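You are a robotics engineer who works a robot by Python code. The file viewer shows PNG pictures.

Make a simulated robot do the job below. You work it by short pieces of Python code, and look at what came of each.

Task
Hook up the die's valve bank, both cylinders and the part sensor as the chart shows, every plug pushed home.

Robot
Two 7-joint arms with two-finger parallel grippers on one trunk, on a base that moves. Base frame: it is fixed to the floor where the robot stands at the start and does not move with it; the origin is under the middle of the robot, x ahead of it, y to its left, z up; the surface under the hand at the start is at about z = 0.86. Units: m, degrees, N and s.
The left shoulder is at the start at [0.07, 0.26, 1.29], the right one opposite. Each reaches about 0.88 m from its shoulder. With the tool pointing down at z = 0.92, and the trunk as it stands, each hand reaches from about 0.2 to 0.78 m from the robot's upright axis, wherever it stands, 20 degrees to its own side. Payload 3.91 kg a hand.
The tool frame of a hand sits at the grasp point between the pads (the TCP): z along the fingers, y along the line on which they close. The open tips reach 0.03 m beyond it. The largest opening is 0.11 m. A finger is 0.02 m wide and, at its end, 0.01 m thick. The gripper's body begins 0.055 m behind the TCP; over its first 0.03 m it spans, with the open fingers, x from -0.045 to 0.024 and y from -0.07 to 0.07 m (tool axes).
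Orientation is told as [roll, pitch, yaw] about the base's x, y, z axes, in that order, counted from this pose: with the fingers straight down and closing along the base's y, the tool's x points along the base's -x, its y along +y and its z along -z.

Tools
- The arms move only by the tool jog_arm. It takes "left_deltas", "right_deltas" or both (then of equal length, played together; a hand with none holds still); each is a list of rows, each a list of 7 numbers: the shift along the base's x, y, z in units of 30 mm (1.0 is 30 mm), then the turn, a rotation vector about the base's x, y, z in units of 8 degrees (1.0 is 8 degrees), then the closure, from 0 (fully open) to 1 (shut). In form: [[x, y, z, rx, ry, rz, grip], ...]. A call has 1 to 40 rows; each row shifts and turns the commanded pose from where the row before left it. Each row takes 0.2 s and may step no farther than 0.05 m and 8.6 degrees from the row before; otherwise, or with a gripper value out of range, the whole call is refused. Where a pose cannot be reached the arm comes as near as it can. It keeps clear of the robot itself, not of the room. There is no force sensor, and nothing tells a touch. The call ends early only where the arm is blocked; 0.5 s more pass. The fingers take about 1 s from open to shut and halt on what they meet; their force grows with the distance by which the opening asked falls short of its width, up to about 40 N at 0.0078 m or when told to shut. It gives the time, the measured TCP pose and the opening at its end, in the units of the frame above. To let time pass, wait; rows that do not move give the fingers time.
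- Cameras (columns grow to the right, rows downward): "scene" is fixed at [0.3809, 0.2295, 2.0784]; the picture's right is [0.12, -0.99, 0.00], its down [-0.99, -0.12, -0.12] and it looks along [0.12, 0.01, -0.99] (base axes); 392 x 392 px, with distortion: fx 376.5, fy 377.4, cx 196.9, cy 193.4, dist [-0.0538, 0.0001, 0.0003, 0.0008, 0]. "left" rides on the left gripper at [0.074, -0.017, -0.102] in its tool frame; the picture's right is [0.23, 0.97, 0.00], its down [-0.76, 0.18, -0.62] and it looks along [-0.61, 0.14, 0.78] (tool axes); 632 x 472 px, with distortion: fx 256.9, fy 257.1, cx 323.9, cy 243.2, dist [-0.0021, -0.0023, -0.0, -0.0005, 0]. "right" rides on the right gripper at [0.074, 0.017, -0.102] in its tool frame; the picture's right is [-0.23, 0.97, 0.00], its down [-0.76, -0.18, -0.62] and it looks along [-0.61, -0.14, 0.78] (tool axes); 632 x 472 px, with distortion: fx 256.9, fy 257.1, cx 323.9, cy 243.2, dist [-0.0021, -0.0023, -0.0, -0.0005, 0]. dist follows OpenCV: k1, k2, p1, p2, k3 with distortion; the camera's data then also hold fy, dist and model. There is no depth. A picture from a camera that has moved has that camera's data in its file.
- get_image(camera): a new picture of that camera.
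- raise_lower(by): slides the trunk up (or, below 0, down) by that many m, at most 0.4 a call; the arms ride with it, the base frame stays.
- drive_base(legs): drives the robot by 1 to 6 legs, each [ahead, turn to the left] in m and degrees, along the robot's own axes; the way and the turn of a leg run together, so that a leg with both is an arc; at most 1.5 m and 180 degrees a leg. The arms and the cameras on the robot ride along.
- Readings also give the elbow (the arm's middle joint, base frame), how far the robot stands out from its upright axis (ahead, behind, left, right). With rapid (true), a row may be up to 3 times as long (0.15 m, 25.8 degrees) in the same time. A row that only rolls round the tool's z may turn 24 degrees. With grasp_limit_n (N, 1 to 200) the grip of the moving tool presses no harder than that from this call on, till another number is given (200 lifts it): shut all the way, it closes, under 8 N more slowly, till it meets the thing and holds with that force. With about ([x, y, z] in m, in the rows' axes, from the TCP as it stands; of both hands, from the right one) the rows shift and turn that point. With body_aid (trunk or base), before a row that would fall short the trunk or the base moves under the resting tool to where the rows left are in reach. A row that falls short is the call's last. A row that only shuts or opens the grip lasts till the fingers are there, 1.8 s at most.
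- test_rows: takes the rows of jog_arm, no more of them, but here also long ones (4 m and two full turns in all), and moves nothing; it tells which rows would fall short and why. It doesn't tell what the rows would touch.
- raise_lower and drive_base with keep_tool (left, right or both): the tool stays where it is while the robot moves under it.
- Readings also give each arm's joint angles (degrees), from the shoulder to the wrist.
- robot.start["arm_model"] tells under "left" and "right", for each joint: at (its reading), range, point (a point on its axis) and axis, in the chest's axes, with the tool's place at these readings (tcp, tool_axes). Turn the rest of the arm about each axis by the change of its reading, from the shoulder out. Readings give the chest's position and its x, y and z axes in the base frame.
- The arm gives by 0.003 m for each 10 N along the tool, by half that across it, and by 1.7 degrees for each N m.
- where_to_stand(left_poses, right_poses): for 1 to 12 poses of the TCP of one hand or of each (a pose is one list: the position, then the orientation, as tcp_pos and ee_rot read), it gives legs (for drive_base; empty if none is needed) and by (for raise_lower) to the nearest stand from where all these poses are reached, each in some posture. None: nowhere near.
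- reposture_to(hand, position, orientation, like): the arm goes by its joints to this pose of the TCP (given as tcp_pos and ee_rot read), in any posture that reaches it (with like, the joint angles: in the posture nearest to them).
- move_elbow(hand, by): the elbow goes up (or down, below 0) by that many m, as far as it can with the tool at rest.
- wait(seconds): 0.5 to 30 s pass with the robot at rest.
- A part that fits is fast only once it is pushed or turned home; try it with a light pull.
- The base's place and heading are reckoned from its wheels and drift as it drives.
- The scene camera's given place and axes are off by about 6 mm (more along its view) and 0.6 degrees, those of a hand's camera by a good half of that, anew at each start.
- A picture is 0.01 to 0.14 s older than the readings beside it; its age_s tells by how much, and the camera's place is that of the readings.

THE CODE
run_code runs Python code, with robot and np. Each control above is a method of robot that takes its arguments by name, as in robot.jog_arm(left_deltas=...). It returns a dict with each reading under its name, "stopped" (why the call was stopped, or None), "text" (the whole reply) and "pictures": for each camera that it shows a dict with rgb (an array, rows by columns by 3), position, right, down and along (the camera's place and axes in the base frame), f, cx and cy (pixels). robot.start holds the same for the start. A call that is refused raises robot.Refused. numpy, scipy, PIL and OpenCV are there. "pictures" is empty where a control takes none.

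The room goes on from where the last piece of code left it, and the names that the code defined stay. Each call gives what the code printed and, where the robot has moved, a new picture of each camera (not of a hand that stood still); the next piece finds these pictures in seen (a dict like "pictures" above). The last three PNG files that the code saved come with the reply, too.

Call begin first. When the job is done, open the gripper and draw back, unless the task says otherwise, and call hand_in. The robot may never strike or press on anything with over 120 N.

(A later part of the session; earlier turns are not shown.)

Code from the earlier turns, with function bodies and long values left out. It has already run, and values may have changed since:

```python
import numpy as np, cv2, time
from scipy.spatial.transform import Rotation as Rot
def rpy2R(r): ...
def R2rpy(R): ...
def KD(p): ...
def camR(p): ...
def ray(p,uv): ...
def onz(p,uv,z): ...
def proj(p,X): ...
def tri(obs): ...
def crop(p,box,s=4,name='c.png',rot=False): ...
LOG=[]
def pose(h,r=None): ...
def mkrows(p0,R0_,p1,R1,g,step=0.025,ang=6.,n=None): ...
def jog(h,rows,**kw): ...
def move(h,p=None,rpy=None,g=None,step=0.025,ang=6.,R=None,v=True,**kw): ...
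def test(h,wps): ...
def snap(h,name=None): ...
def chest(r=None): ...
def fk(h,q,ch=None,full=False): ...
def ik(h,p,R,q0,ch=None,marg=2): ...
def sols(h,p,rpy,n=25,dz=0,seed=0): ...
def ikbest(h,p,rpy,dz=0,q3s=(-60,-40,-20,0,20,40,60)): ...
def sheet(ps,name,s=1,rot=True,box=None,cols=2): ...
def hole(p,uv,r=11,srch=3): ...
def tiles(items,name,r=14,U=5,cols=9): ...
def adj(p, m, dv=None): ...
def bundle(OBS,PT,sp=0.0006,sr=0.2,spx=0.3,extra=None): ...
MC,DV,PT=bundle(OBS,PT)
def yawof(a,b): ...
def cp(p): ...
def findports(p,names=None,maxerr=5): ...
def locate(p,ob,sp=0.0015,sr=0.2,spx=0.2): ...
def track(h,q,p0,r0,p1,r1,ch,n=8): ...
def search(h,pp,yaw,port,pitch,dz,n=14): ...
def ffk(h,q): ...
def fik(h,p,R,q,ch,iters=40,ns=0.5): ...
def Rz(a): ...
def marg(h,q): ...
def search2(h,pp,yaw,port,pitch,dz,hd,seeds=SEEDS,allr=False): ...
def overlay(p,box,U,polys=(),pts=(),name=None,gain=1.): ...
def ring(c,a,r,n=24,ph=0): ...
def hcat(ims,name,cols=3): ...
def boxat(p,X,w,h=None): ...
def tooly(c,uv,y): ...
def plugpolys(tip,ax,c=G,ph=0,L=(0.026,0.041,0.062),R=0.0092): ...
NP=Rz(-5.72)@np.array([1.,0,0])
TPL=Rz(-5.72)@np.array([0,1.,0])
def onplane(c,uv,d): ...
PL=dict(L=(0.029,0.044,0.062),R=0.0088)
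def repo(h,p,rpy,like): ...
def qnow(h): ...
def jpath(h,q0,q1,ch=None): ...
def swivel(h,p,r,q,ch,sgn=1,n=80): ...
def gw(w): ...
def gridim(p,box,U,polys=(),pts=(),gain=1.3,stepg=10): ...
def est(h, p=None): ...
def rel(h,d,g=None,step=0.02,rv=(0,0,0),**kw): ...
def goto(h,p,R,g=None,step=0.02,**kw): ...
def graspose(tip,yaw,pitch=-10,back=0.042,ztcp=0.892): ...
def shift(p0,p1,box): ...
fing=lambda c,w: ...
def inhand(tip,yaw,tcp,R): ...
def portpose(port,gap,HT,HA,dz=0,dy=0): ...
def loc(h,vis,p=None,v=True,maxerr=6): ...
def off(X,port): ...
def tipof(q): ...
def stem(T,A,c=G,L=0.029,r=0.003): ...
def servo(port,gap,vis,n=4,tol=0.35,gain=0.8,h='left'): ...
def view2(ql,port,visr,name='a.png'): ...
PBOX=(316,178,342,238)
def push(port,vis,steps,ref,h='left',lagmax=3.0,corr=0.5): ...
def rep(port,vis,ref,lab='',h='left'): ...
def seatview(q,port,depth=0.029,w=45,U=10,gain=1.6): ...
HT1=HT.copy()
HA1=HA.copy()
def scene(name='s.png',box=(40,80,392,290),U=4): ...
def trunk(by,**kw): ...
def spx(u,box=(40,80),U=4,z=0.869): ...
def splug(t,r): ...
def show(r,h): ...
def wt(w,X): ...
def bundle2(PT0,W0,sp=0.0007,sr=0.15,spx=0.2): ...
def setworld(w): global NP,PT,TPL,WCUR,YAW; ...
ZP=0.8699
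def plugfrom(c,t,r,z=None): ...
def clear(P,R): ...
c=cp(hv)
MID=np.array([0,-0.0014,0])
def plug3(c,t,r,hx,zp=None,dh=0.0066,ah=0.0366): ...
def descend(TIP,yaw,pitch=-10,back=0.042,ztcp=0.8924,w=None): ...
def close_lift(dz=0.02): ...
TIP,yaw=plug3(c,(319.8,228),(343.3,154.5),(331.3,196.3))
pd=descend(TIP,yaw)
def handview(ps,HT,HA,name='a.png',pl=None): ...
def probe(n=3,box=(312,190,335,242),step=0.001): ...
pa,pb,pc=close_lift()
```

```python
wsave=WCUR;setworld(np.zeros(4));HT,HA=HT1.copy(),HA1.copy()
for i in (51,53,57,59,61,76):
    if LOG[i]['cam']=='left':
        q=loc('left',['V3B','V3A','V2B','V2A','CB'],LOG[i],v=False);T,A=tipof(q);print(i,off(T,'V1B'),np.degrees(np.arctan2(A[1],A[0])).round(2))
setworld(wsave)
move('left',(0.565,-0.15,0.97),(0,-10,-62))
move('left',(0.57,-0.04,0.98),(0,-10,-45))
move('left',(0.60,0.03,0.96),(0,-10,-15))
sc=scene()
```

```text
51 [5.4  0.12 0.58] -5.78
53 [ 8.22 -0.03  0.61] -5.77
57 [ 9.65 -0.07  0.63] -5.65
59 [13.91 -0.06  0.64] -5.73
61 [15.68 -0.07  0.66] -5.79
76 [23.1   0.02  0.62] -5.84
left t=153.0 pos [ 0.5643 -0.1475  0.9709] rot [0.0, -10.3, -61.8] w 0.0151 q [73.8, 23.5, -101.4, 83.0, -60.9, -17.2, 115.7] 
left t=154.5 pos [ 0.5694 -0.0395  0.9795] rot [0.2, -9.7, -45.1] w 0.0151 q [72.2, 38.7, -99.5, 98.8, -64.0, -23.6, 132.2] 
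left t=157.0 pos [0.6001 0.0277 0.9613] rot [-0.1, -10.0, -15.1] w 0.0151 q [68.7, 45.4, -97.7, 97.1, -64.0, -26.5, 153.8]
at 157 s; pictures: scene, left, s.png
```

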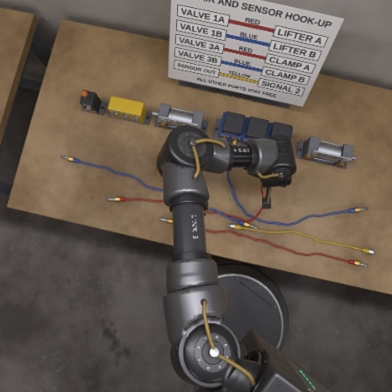

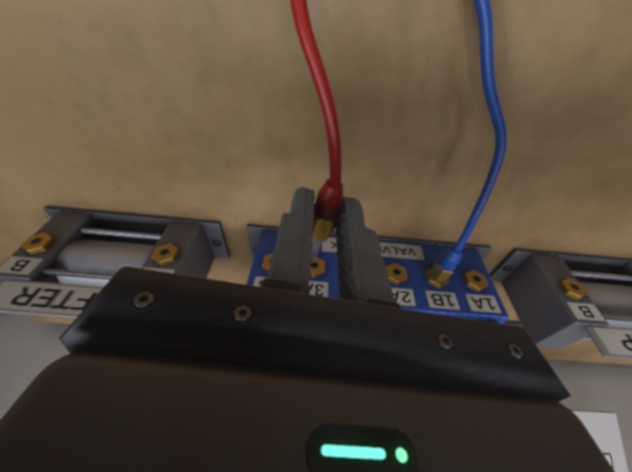

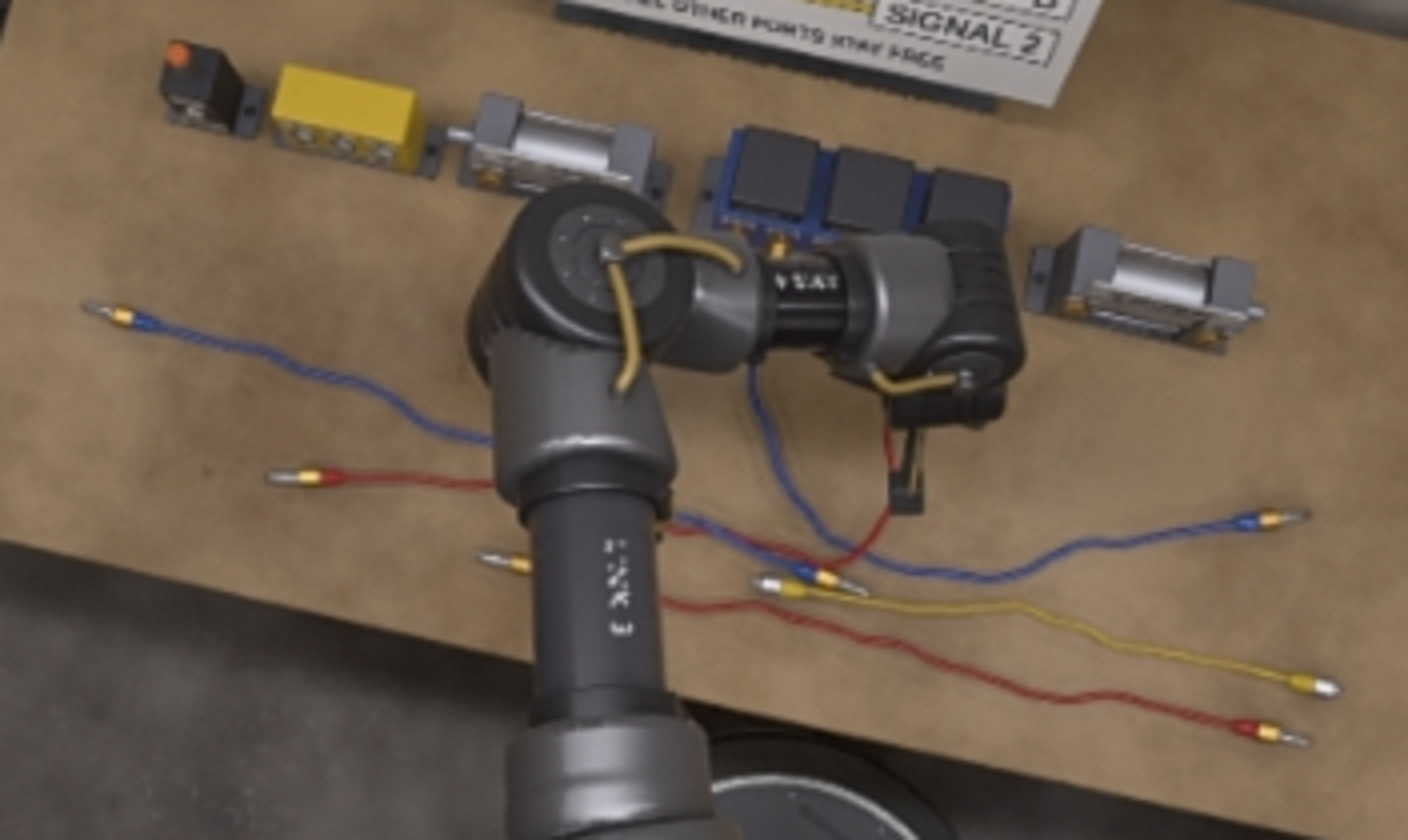

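```python
DN1=np.array([HA1[2],0,-HA1[0]])
HTc=HT1+0.00062*DN1
HT=HTc+0.0016*HA1;HA=HA1.copy()
MASK=np.zeros((472,632),np.uint8)
cv2.fillPoly(MASK,[np.array([(296,186),(362,196),(366,228),(378,232),(394,303),(402,310),(523,326),(570,396),(632,450),(632,472),(0,472),(0,425),(62,345),(124,266),(262,282),(268,276),(282,212),(291,210)])],1)
MASK=cv2.dilate(MASK,np.ones((17,17),np.uint8))
FREE=set(PT)-{'V1B'}
def loc(h,vis=None,p=None,v=True,maxerr=6):
    p=p or snap(h);c=cp(p);ks=[]
    for k in (vis or sorted(FREE)):
        Xc=(PT[k]-c['position'])@camR(c)
        if Xc[2]<0.03 or np.linalg.norm(Xc)>0.36: continue
        u=proj(c,PT[k])
        if 12<u[0]<620 and 12<u[1]<460 and (h!='left' or vis is not None or not MASK[int(u[1]),int(u[0])]): ks.append(k)
    ob=findports(p,ks,maxerr)
    while True:
        q,dv,e=locate(p,ob)
        res={k:np.linalg.norm(proj(q,PT[k])-ob[k]) for k in ob};w=max(res,key=res.get)
        if res[w]<0.7 or len(ob)<=3: break
        del ob[w]
    q['ob']=ob;q['res']=res[w]
    if v: print(h,'loc',list(ob),'dv mm',(dv[:3]*1000).round(1),'deg',np.degrees(dv[3:]).round(2),'maxres %.2f'%res[w])
    return q
def preinsert(port,gap=0.02):
    P,R=portpose(port,gap,HT,HA);goto('left',P,R);q=loc('left')
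    P,R=portpose(port,0.010,HT,HA);rv=Rot.from_matrix(R@q['R'].T).as_rotvec(degrees=True)
    rel('left',P-q['tcp'],rv=rv,step=0.006)
    q=servo(port,0.005,None);print(list(q['ob']),q['res']);return q
ql=preinsert('V3A');view2(ql,'V3A',None);ref=ql
```

```text
left t=158.0 pos [0.6232 0.0218 0.9339] rot [0.1, -10.3, -7.3] w 0.0151 q [66.1, 42.1, -96.9, 87.3, -61.4, -25.8, 155.2] 
left loc ['CB', 'LA', 'V1A', 'V3B'] dv mm [-0.  -1.1 -0.7] deg [0.08 0.   0.09] maxres 0.10
tip [-9.78  0.45 -2.2 ] yaw -6.86 pitch -0.00 5
tip [-6.02 -0.21  0.06] yaw -6.90 pitch 0.02 5
tip [-4.89  0.01  0.04] yaw -6.92 pitch 0.08 5
['CB', 'LA', 'V1A', 'V2A', 'V3B'] 0.11635155688586007
at 161 s; pictures: scene, left, a.png
```

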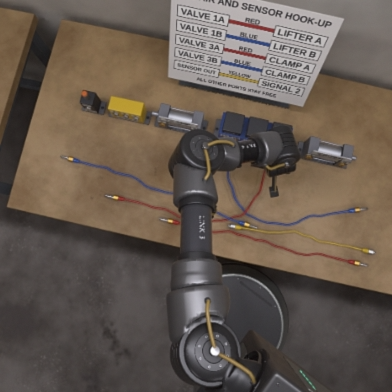

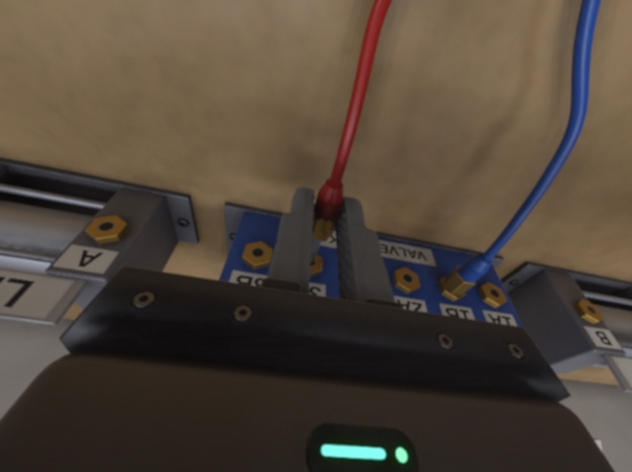

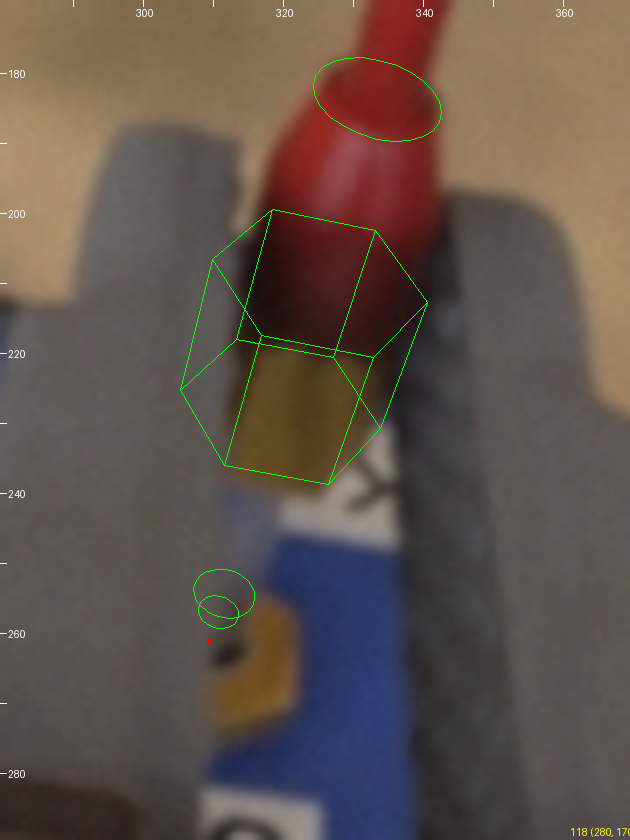

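```python
def insert(port,ref,home=25.5,pbox=None,vis=None,maxlag=8.5,h='left',fine=None):
    pbox=pbox or PBOX;q=loc(h,vis,v=False);o0=off(tipof(q)[0],port);o=o0;cmd=0
    for i in range(30):
        s=2.5 if o[0]<home-3 else 1.5
        r=rel(h,s/1000*NP);cmd+=s
        q=loc(h,vis,v=False,maxerr=7);T,A=tipof(q);o=off(T,port);lag=cmd-(o[0]-o0[0]);sl=shift(ref,q,pbox)
        print('cmd %.1f'%cmd,'tip',o,'lag %.1f'%lag,'yaw %.2f pitch %.2f'%(np.degrees(np.arctan2(A[1],A[0])),np.degrees(np.arcsin(A[2]))),'slip',sl,len(q['ob']),'%.2f'%q['res'],r['stopped'] or '')
        lim=2.5 if o[0]<3 else maxlag-1 if o[0]>home else 6.5
        if lag>lim or r['stopped'] or np.abs(sl[0]).max()>2.5: break
    return q,lag
ql,lag=insert('V3A',ref);view2(ql,'V3A',None)
```

```text
cmd 2.5 tip [-2.45  0.48  0.35] lag 0.1 yaw -6.90 pitch 0.05 slip (array([-0.03, -0.41]), 0.979) 5 0.10 
cmd 5.0 tip [-0.31 -0.13 -0.08] lag 0.4 yaw -6.90 pitch -0.06 slip (array([-0.18, -0.05]), 0.963) 5 0.10 
cmd 7.5 tip [ 1.78  0.22 -0.16] lag 0.8 yaw -6.89 pitch -0.28 slip (array([-0.16, -0.01]), 0.971) 5 0.10 
cmd 10.0 tip [ 4.54  0.04 -0.14] lag 0.6 yaw -6.82 pitch -0.20 slip (array([-0.16,  0.05]), 0.971) 5 0.12 
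cmd 12.5 tip [ 6.1   0.19 -0.27] lag 1.5 yaw -6.96 pitch -0.27 slip (array([-0.18,  0.06]), 0.974) 5 0.12 
cmd 15.0 tip [ 8.68  0.16 -0.29] lag 1.4 yaw -6.97 pitch -0.35 slip (array([-0.18, -0.28]), 0.963) 5 0.08 
cmd 17.5 tip [11.66  0.17 -0.3 ] lag 1.0 yaw -6.96 pitch -0.24 slip (array([-0.23, -0.43]), 0.926) 5 0.08 
cmd 20.0 tip [13.89  0.17 -0.29] lag 1.2 yaw -7.01 pitch -0.32 slip (array([-0.34, -0.34]), 0.91) 5 0.14 
cmd 22.5 tip [14.59  0.19 -0.28] lag 3.0 yaw -7.11 pitch -0.45 slip (array([-0.4 , -0.43]), 0.906) 5 0.12 
cmd 25.0 tip [15.54  0.18 -0.28] lag 4.6 yaw -7.16 pitch -0.57 slip (array([-0.42, -0.39]), 0.9) 5 0.09 
cmd 27.5 tip [16.57  0.19 -0.26] lag 6.1 yaw -7.13 pitch -0.70 slip (array([-0.48, -0.25]), 0.9) 5 0.09 
cmd 30.0 tip [20.97  0.11 -0.3 ] lag 4.2 yaw -7.08 pitch -0.50 slip (array([-0.48, -0.34]), 0.873) 4 0.02 
cmd 32.5 tip [22.96  0.09 -0.28] lag 4.7 yaw -7.02 pitch -0.52 slip (array([-0.5 , -0.18]), 0.857) 4 0.02 
cmd 34.0 tip [24.43  0.07 -0.32] lag 4.7 yaw -6.99 pitch -0.36 slip (array([-0.54,  0.02]), 0.842) 4 0.03 
cmd 35.5 tip [26.52  0.08 -0.32] lag 4.1 yaw -6.97 pitch -0.47 slip (array([-0.52,  0.05]), 0.808) 4 0.06 
cmd 37.0 tip [26.7   0.1  -0.33] lag 5.4 yaw -7.00 pitch -0.58 slip (array([-0.46, -0.26]), 0.812) 4 0.03 
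cmd 38.5 tip [26.71  0.07 -0.39] lag 6.9 yaw -7.01 pitch -0.74 slip (array([-0.53,  0.09]), 0.812) 4 0.02 
cmd 40.0 tip [26.73  0.05 -0.44] lag 8.4 yaw -7.06 pitch -0.86 slip (array([-0.5 , -0.38]), 0.811) 4 0.05
at 170 s; pictures: scene, right, left, a.png
```

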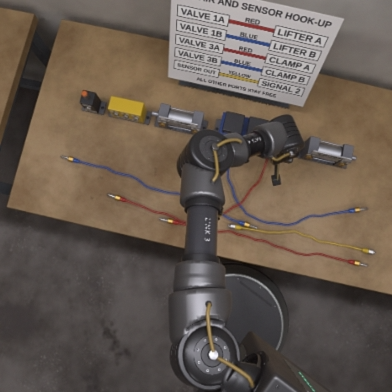

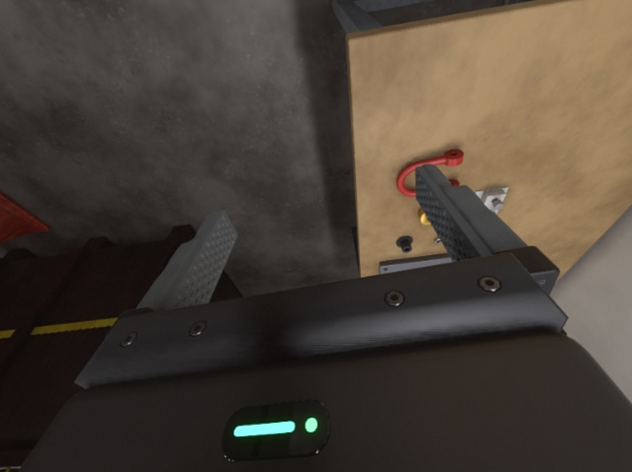

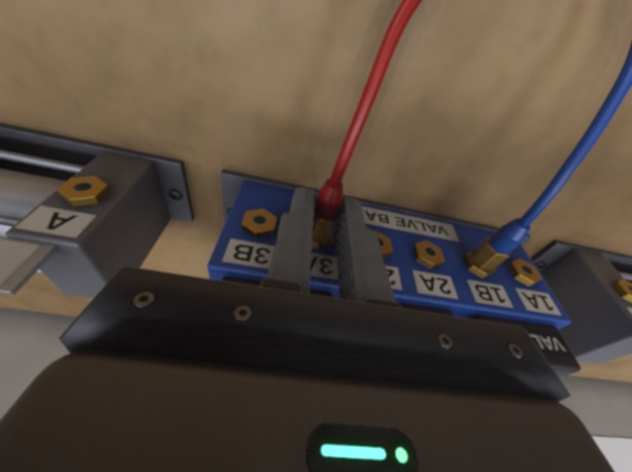

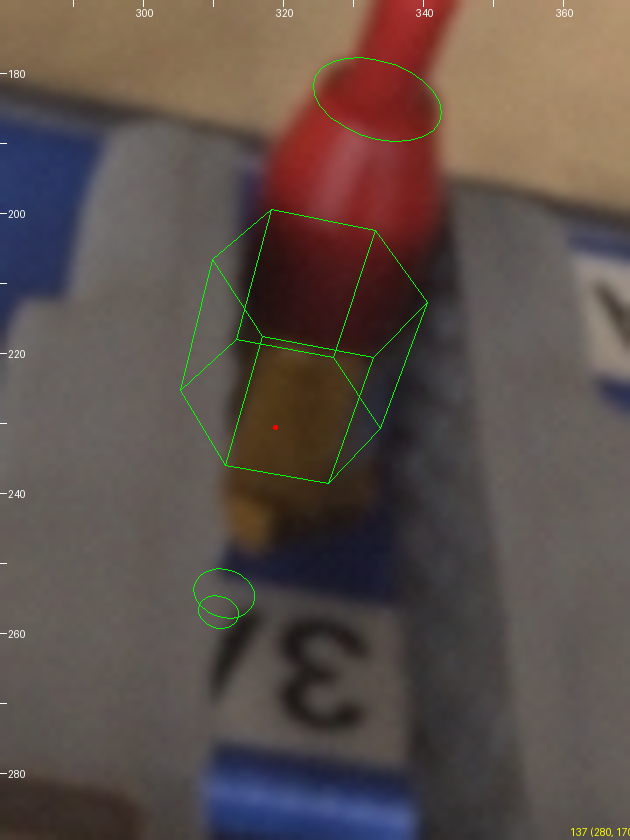

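```python
def finish(port,ref,lag,wopen=0.026,vis=None,pull=3):
    for d in [-lag,-pull,pull]:
        rel('left',d/1000*NP,step=0.005);q=rep(port,vis,ref,'%.1f'%d)
    r=jog('left',[[0,0,0,0,0,0,gw(wopen)]]);show(r,'left')
    r=rel('left',-0.004*NP+[0,0,0.012],step=0.006);r=rel('left',-0.015*NP+[0,0,0.04],step=0.015);show(r,'left')
    FREE.discard(port)
finish('V3A',ref,lag)
q=loc('left');seatview(q,'V3A',0.028).save('a.png')
move('left',(0.56,-0.10,1.03),(0,-5,-50),g=gw(0.04))
move('left',(0.525,-0.27,0.97),(0,-10,-80))
hv=snap('left');sc=scene()
```

```text
-8.4 tip [26.76  0.07 -0.29] yaw -6.83 pitch -0.13 slip (array([-0.47, -0.35]), 0.808) 4 0.0151 
-3.0 tip [26.73  0.08 -0.24] yaw -6.83 pitch -0.00 slip (array([-0.55, -0.07]), 0.806) 4 0.0151 
3.0 tip [26.72  0.06 -0.24] yaw -6.94 pitch -0.07 slip (array([-0.53, -0.06]), 0.807) 4 0.0151 
left t=172.3 pos [0.6714 0.0159 0.9349] rot [-0.2, -10.1, -6.9] w 0.0266 q [68.3, 39.5, -97.6, 76.0, -59.3, -19.5, 148.0] 
left t=174.5 pos [0.6493 0.018  0.9849] rot [-0.2, -10.1, -6.9] w 0.0266 q [72.0, 43.3, -94.8, 88.2, -67.9, -21.8, 156.6] 
left loc ['CB', 'LA', 'V1A', 'V2A', 'V3B'] dv mm [0.6 0.3 1.6] deg [ 0.03 -0.03 -0.  ] maxres 0.05
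left t=176.5 pos [ 0.5605 -0.1015  1.0322] rot [0.1, -5.3, -50.3] w 0.0402 q [81.3, 28.8, -101.6, 94.6, -71.1, -12.7, 135.7] 
left t=178.8 pos [ 0.5276 -0.2688  0.9702] rot [0.0, -9.9, -79.4] w 0.0402 q [76.3, 3.9, -106.9, 62.5, -58.2, -6.0, 100.8]
at 179 s; pictures: scene, right, left, a.png, s.png
```

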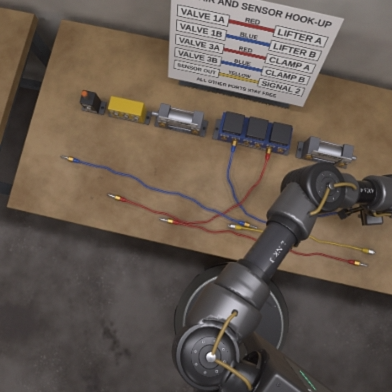

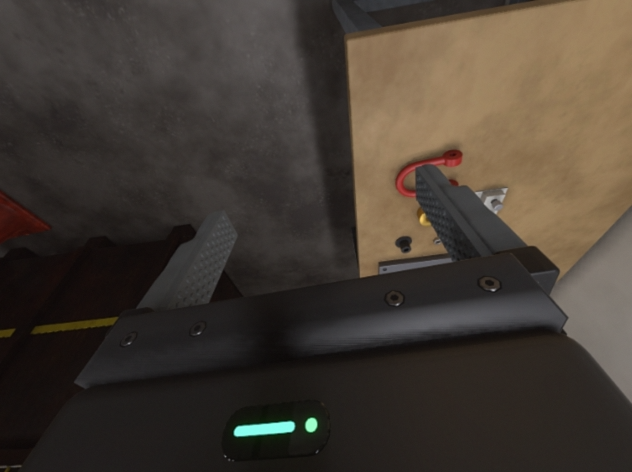

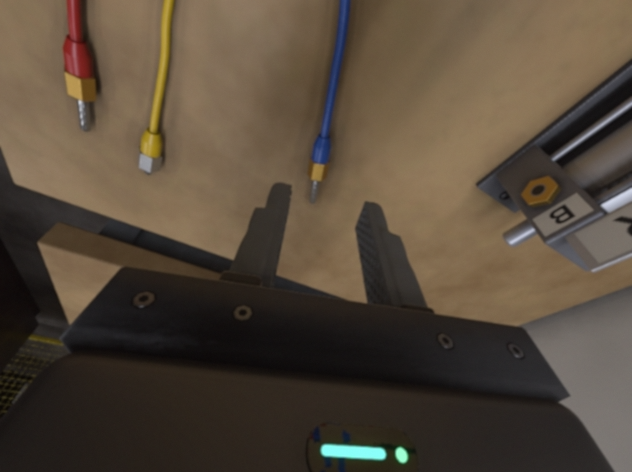

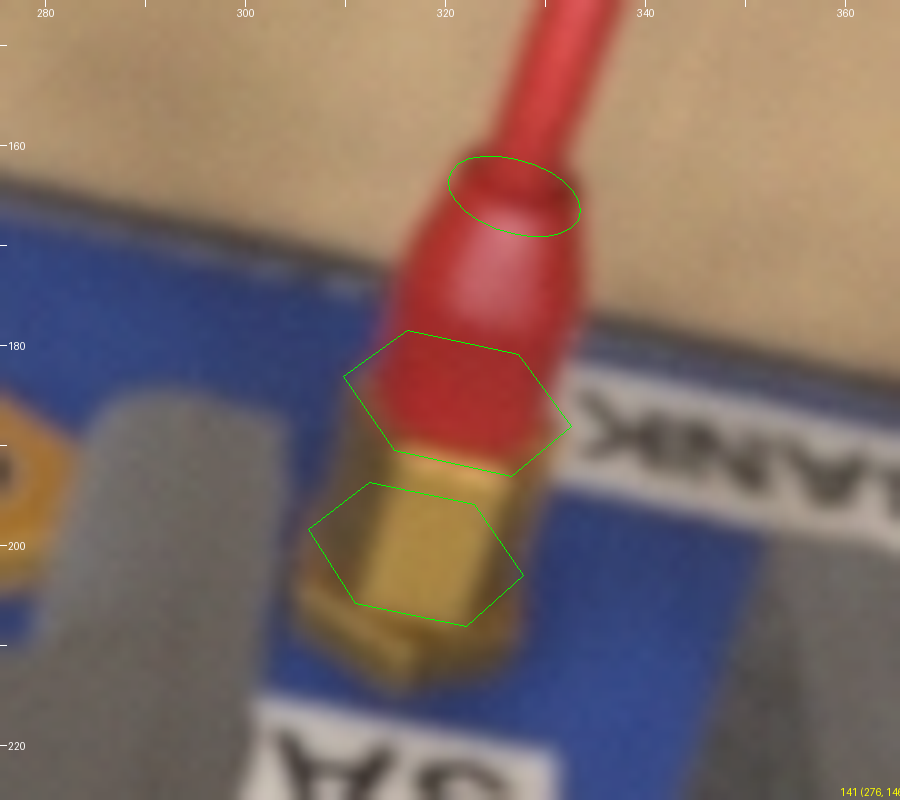

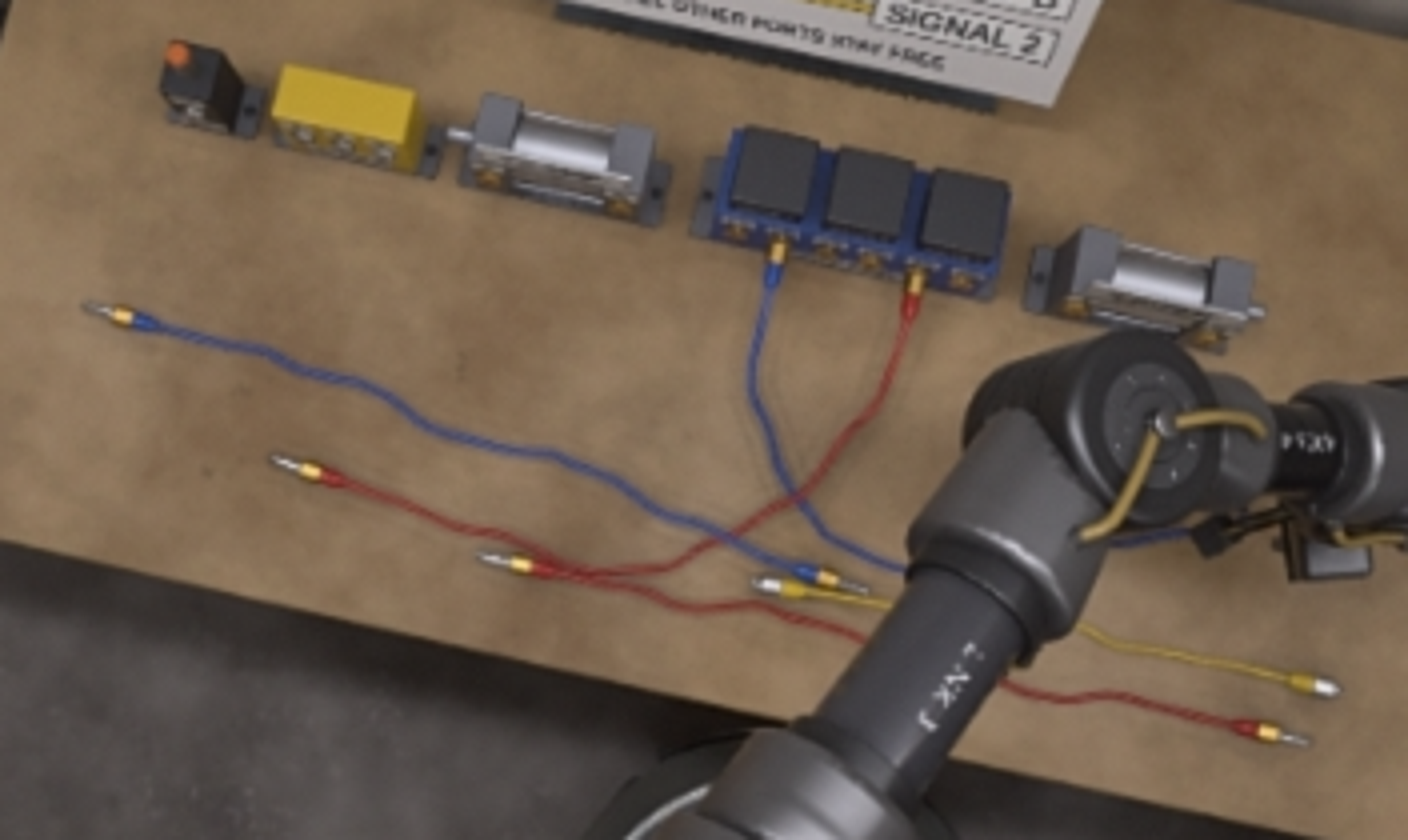

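```python
ZP=0.869
def hover(TIP,yaw,pitch=-10,h=0.028,w=0.04,pl=None,back=0.042):
    P,R=graspose(TIP,yaw,pitch,back);P=P-R@MID;print('clear',clear(P,R))
    goto('left',P+[0,0,h],R,g=gw(w));c=cp(snap('left'))
    gridim(c,(270,130,390,270),6,plugpolys(TIP,Rz(yaw)[:,0],**(pl or PL))).save('a.png');return c
TIP,yaw=plug3(cp(hv),(314,199),(323,138),(317.5,173))
c=hover(TIP,yaw)
P2,R2=portpose('LB',-0.035,HT,HA);P,R=graspose(TIP,yaw)
test('left',[(P,R2rpy(R)),(P+[0,0,0.05],R2rpy(R)),(P2-0.06*NP,R2rpy(R2)),(P2,R2rpy(R2))])
```

```text
tip [ 0.5373 -0.3285  0.869 ] yaw -74.8 len 0.0588
tip via hex [ 0.538  -0.3328  0.869 ]
clear (np.float64(0.0539), array([ 0.599, -0.283,  0.95 ]))
left t=179.9 pos [ 0.5258 -0.2872  0.9199] rot [0.3, -9.8, -75.0] w 0.0402 q [70.4, -3.0, -108.7, 46.9, -54.3, -4.5, 98.0] 
every row is in reach
at 180 s; pictures: scene, left, a.png
```

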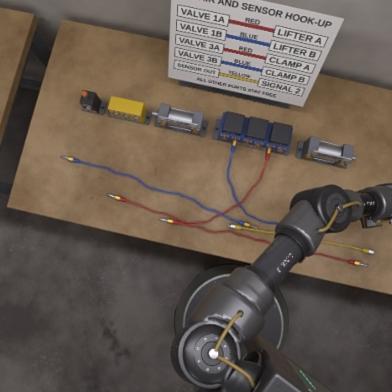

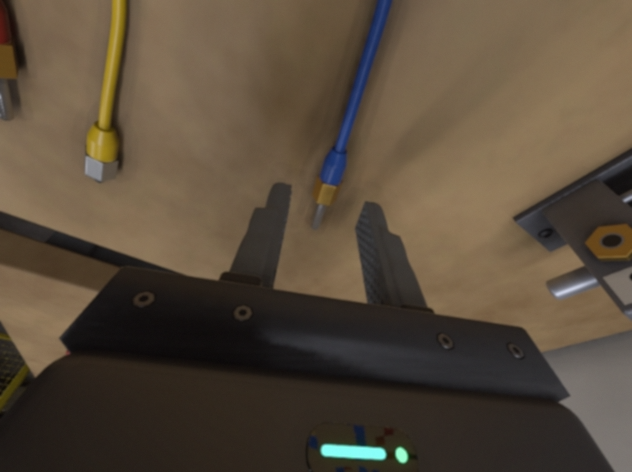

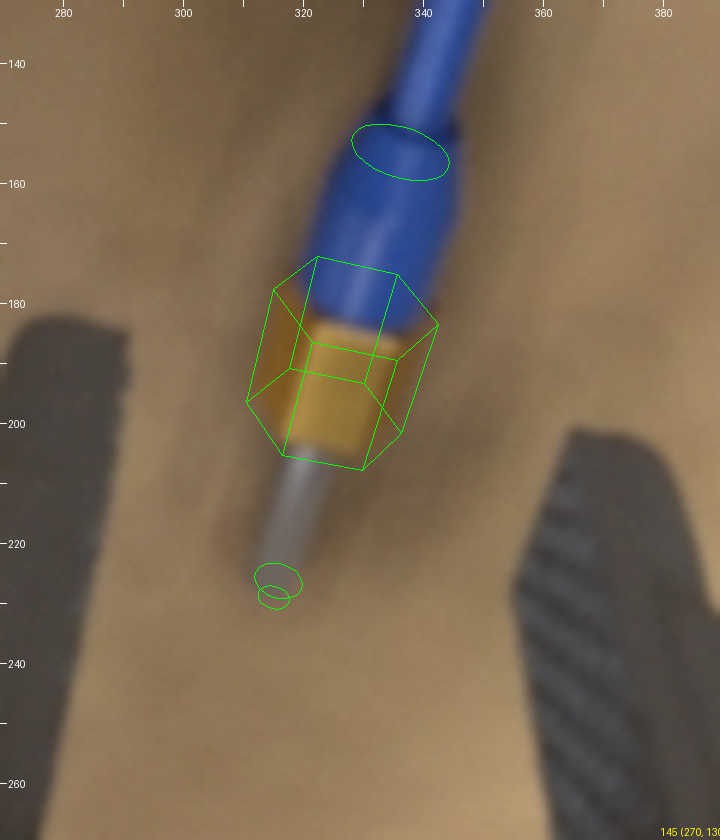

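```python
TIP,yaw=plug3(c,(315.7,226),(338.3,150.5),(326.5,194))
def pick(TIP,yaw,pitch=-10,back=0.042,ztcp=0.8912,box=(312,190,335,242)):
    pd=descend(TIP,yaw,pitch,back,ztcp)
    p0=pd;stall=0;prev=0
    for i in range(6):
        rel('left',(0,0,-0.001));e,_,p=est('left');s=shift(p0,p,box);print('down',e,s)
        stall=stall+1 if abs(s[0][1]-prev)<0.35 else 0;prev=s[0][1]
        if stall>=2: break
    rel('left',(0,0,0.001*stall))
    return p
pd=pick(TIP,yaw)
pa,pb,pc=close_lift()
HT=HTc.copy();handview([pa,pb,pc],HT,HA)
```

```text
tip [ 0.5369 -0.3297  0.869 ] yaw -75.4 len 0.0615
tip via hex [ 0.537 -0.331  0.869]
left t=181.0 pos [ 0.5244 -0.2867  0.8977] rot [-0.3, -10.1, -75.6] w 0.0402 q [68.0, -4.3, -109.7, 41.9, -51.8, -2.6, 94.8] 
left t=182.1 pos [ 0.5278 -0.2858  0.8911] rot [-0.2, -10.2, -75.5] w 0.0402 q [67.2, -5.1, -110.3, 39.3, -51.0, -1.8, 93.6] 
at [ 0.5284 -0.286   0.891 ] target [ 0.5268 -0.2862  0.8912]
down [ 0.5284 -0.286   0.891 ] (array([-0.16, -0.03]), 0.995)
down [ 0.5284 -0.286   0.891 ] (array([-0.17, -0.06]), 0.994)
left t=185.8 pos [ 0.5273 -0.2852  0.8901] rot [0.0, -9.9, -75.5] w 0.0153 q [67.1, -5.5, -110.4, 38.5, -51.4, -1.6, 93.4] 
left t=186.9 pos [ 0.5255 -0.2873  0.9104] rot [0.0, -9.9, -75.5] w 0.0153 q [70.5, -3.5, -111.4, 45.9, -52.4, -2.3, 98.4] 
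vs first grasp (array([-1.93, -3.54]), 0.765) lift slip (array([0.36, 0.24]), 0.877)
at 187 s; pictures: scene, left, a.png
```

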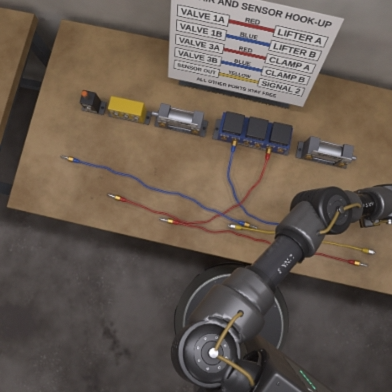

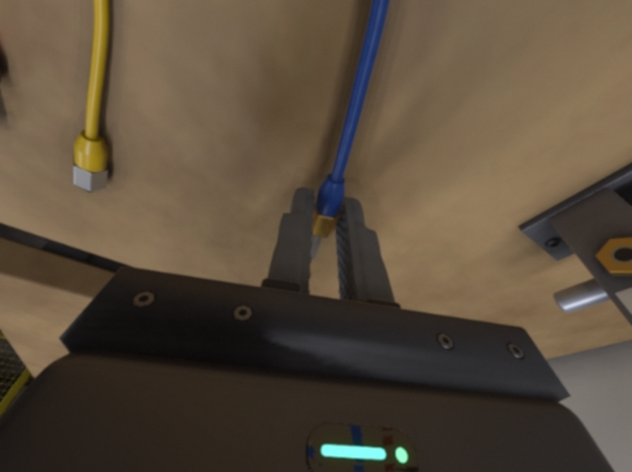

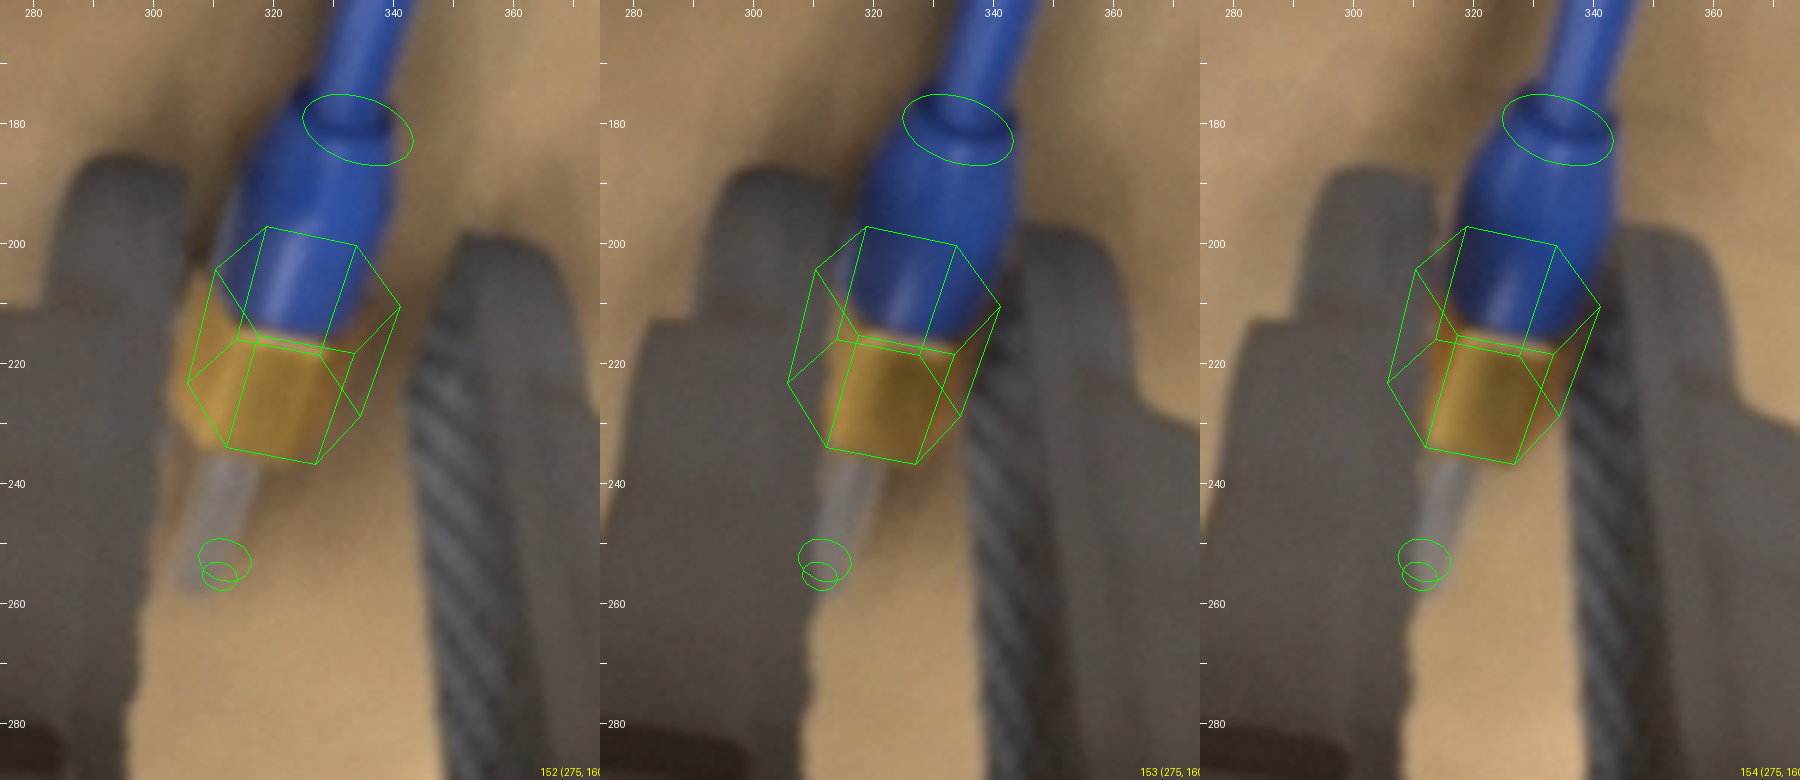

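```python
def sethand(front_y):
    # front_y: picture row of the hex top face's front edge (237.5 in the first grasp)
    global HT,HA
    HA=HA1.copy();HT=HT1+0.00035*DN1+(front_y-237.5)/1.45e3*HA1
sethand(235.5)
move('left',(0.535,-0.275,0.945),(0,-10,-65))
move('left',(0.575,-0.225,0.945),(0,-10,-12))
ql=preinsert('LB');view2(ql,'LB',None);ref=ql
```

```text
left t=188.0 pos [ 0.537  -0.2742  0.9443] rot [0.0, -10.4, -64.8] w 0.0153 q [72.9, 1.8, -105.5, 55.8, -57.5, -9.2, 110.4] 
left t=190.3 pos [ 0.5749 -0.2241  0.9456] rot [0.0, -9.7, -11.9] w 0.0153 q [68.8, 5.4, -93.3, 53.3, -68.5, -22.5, 154.3] 
left t=191.2 pos [ 0.5973 -0.2155  0.9326] rot [0.2, -10.2, -7.5] w 0.0153 q [67.9, 4.5, -93.4, 46.1, -66.1, -21.4, 152.6] 
left loc ['LA', 'V2B', 'V3B'] dv mm [-0.7 -0.1 -0.2] deg [0.04 0.   0.03] maxres 0.08
tip [-11.95   0.18   1.23] yaw -6.90 pitch 0.14 3
tip [-4.43 -0.65  0.63] yaw -6.90 pitch 0.11 2
tip [-5.99 -0.2  -0.46] yaw -7.02 pitch 0.16 2
tip [-4.62  1.06 -0.01] yaw -6.92 pitch 0.12 2
tip [-4.48 -0.2   1.16]
['LA', 'V3B'] 0.018256071009610908
at 194 s; pictures: scene, left, a.png
```

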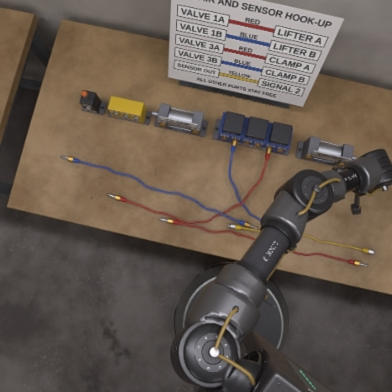

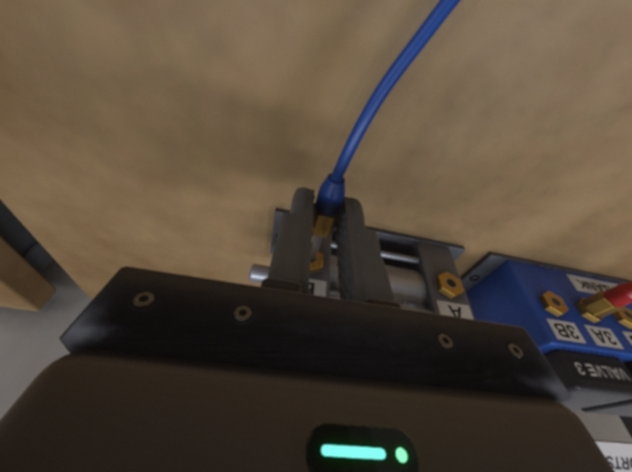

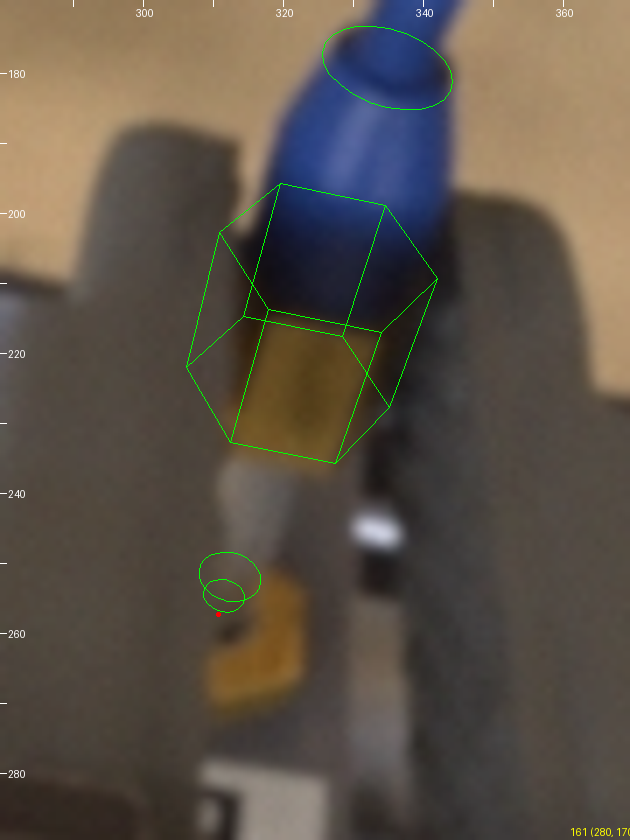

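```python
ql=servo('LB',0.004,None,n=6,tol=0.45,gain=0.5)
o=off(tipof(ql)[0],'LB')
if np.abs(o[1:]).max()<0.6:
    ref=ql;ql,lag=insert('LB',ref)
view2(ql,'LB',None)
```

```text
tip [-4.52 -0.2   1.15] yaw -6.96 pitch 0.06 2
tip [-4.    0.89  0.33] yaw -6.91 pitch 0.13 2
tip [-4.05  0.91  0.32] yaw -6.90 pitch 0.12 2
tip [-3.71 -0.23  1.14] yaw -6.88 pitch 0.08 2
tip [-3.97 -0.61  0.14] yaw -6.98 pitch 0.06 2
tip [-3.95 -0.7   0.2 ] yaw -6.97 pitch 0.08 2
tip [-4.19  0.45 -0.79]
at 197 s; pictures: scene, a.png
```

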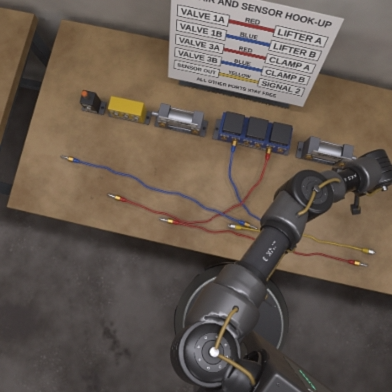

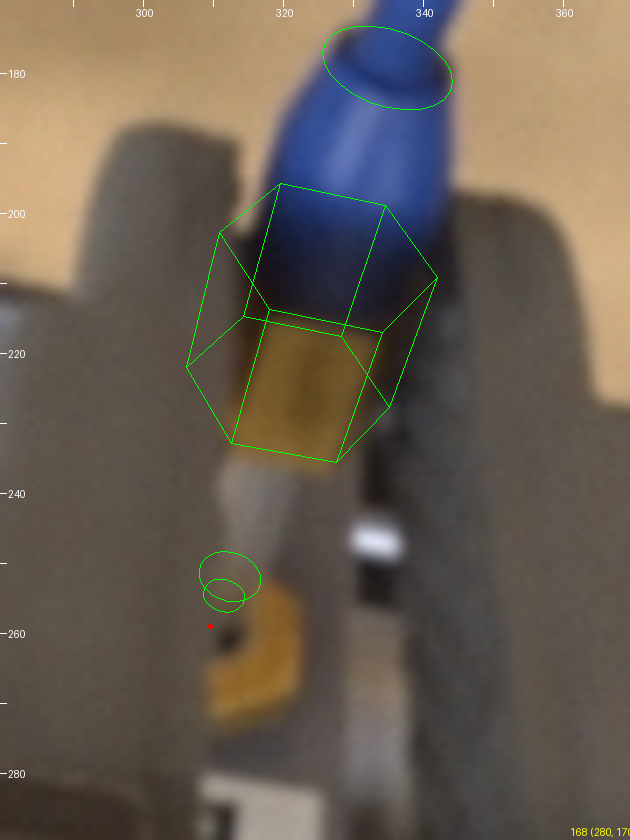

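```python
rel('left',-0.0002*TPL+[0,0,0.0003])
ref=snap('left');ql,lag=insert('LB',ref);view2(ql,'LB',None)
```

```text
cmd 2.5 tip [-1.76  0.49 -0.16] lag -0.0 yaw -6.99 pitch 0.02 slip (array([-0., -0.]), 0.997) 2 0.03 
cmd 5.0 tip [ 0.83  0.45 -0.52] lag -0.1 yaw -6.92 pitch 0.08 slip (array([ 0.02, -0.03]), 0.994) 2 0.04 
cmd 7.5 tip [ 2.27  0.4  -0.36] lag 1.0 yaw -7.18 pitch -0.08 slip (array([-0.02, -0.09]), 0.99) 2 0.04 
cmd 10.0 tip [ 5.19  0.32 -0.39] lag 0.5 yaw -7.08 pitch 0.04 slip (array([-0.08, -0.48]), 0.97) 2 0.03 
cmd 12.5 tip [ 7.65 -0.12 -0.29] lag 0.6 yaw -7.01 pitch 0.02 slip (array([-0.04, -0.02]), 0.971) 2 0.01 
cmd 15.0 tip [ 8.58 -0.13 -0.1 ] lag 2.2 yaw -6.97 pitch 0.06 slip (array([0.  , 0.09]), 0.982) 2 0.03 
cmd 17.5 tip [11.49 -0.1  -0.24] lag 1.7 yaw -6.87 pitch 0.03 slip (array([-0.04,  0.12]), 0.985) 2 0.03 
cmd 20.0 tip [13.58  0.07 -0.54] lag 2.1 yaw -6.94 pitch -0.12 slip (array([-0.06,  0.1 ]), 0.985) 2 0.05 
cmd 22.5 tip [15.04  0.01 -0.43] lag 3.2 yaw -7.02 pitch 0.06 slip (array([-0.1 ,  0.04]), 0.982) 2 0.02 
cmd 25.0 tip [16.2  -0.09 -0.47] lag 4.5 yaw -7.07 pitch -0.21 slip (array([-0.11,  0.03]), 0.978) 2 0.04 
cmd 27.5 tip [17.46  0.15 -0.73] lag 5.8 yaw -6.93 pitch -0.37 slip (array([-0.08, -0.04]), 0.974) 2 0.03 
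cmd 30.0 tip [21.79 -0.17 -0.17] lag 3.9 yaw -6.94 pitch -0.42 slip (array([-0.05, -0.31]), 0.945) 2 0.01 
cmd 32.5 tip [24.1  -0.11 -0.3 ] lag 4.1 yaw -7.01 pitch -0.31 slip (array([ 0.02, -0.26]), 0.917) 2 0.03 
cmd 34.0 tip [25.95  0.1  -0.55] lag 3.8 yaw -6.95 pitch -0.45 slip (array([ 0.07, -0.3 ]), 0.89) 2 0.03 
cmd 35.5 tip [27.37 -0.14 -0.4 ] lag 3.9 yaw -7.02 pitch -0.55 slip (array([ 0.12, -0.25]), 0.86) 2 0.01 
cmd 37.0 tip [27.42 -0.16 -0.43] lag 5.3 yaw -7.05 pitch -0.56 slip (array([ 0.14, -0.31]), 0.859) 2 0.01 
cmd 38.5 tip [27.62  0.   -0.81] lag 6.6 yaw -6.99 pitch -0.81 slip (array([ 0.06, -0.35]), 0.863) 2 0.01 
cmd 40.0 tip [27.6  -0.05 -0.75] lag 8.1 yaw -6.97 pitch -0.83 slip (array([ 0.07, -0.32]), 0.862) 2 0.02
at 207 s; pictures: scene, left, a.png
```

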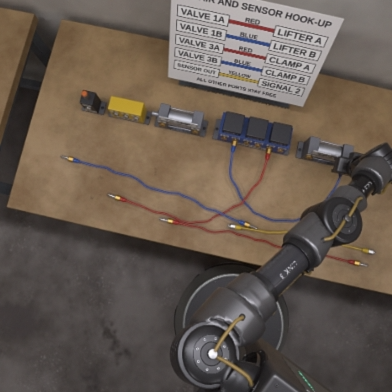

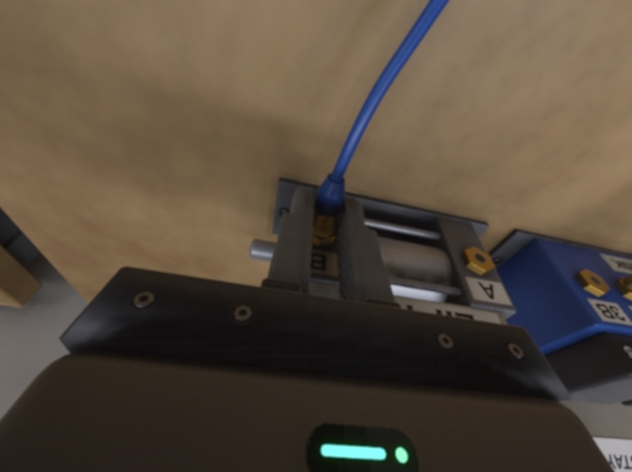

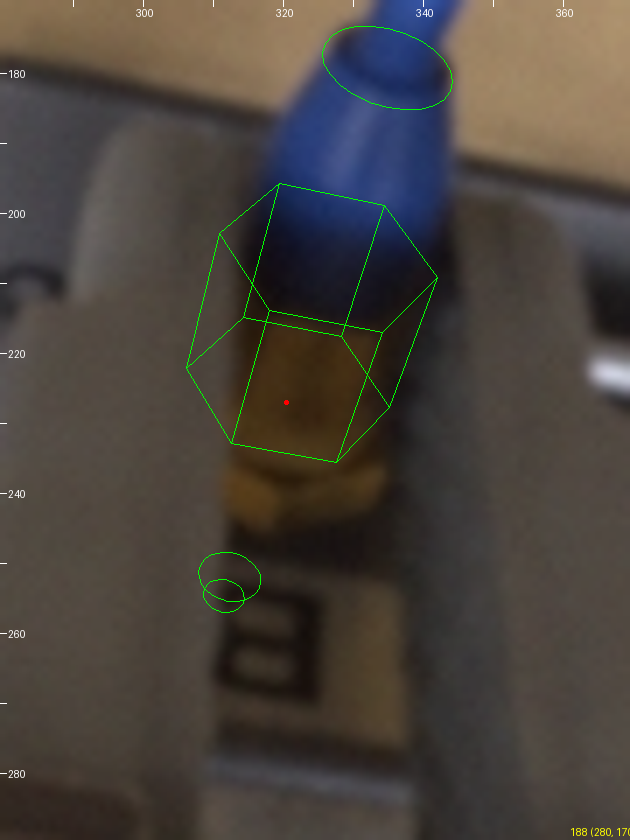

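```python
finish('LB',ref,lag)
q=loc('left');seatview(q,'LB',0.028).save('a.png')
move('left',(0.55,-0.15,1.03),(0,-5,-40),g=gw(0.06))
move('left',(0.45,0.075,0.97),(0,-10,-100))
hv=snap('left');sc=scene()
```

```text
-8.1 tip [27.52 -0.1  -0.48] yaw -6.99 pitch -0.37 slip (array([ 0.09, -0.34]), 0.86) 2 0.0153 
-3.0 tip [27.43  0.   -0.57] yaw -7.01 pitch -0.10 slip (array([ 0.12, -0.37]), 0.858) 2 0.0153 
3.0 tip [27.31 -0.23 -0.44] yaw -7.01 pitch -0.27 slip (array([ 0.1 , -0.38]), 0.856) 2 0.0153 
left t=209.7 pos [ 0.6468 -0.2214  0.9347] rot [0.0, -9.9, -6.9] w 0.0265 q [69.2, -3.7, -92.1, 18.9, -62.9, -13.1, 135.0] 
left t=212.0 pos [ 0.6278 -0.2169  0.9851] rot [0.0, -10.3, -7.0] w 0.0265 q [71.9, 6.0, -86.0, 45.4, -73.2, -22.9, 149.9] 
left loc ['LA', 'V3B'] dv mm [-1.1 -0.1 -0.1] deg [0.05 0.02 0.04] maxres 0.04
left t=213.7 pos [ 0.5495 -0.1504  1.031 ] rot [-0.1, -5.2, -40.1] w 0.0604 q [80.9, 20.8, -99.6, 88.1, -73.9, -12.4, 147.6] 
left t=216.5 pos [0.4477 0.0733 0.97  ] rot [-0.4, -9.7, -100.1] w 0.0604 q [69.3, 55.4, -108.6, 124.7, -54.8, -28.0, 80.7]
at 217 s; pictures: scene, left, a.png, s.png
```

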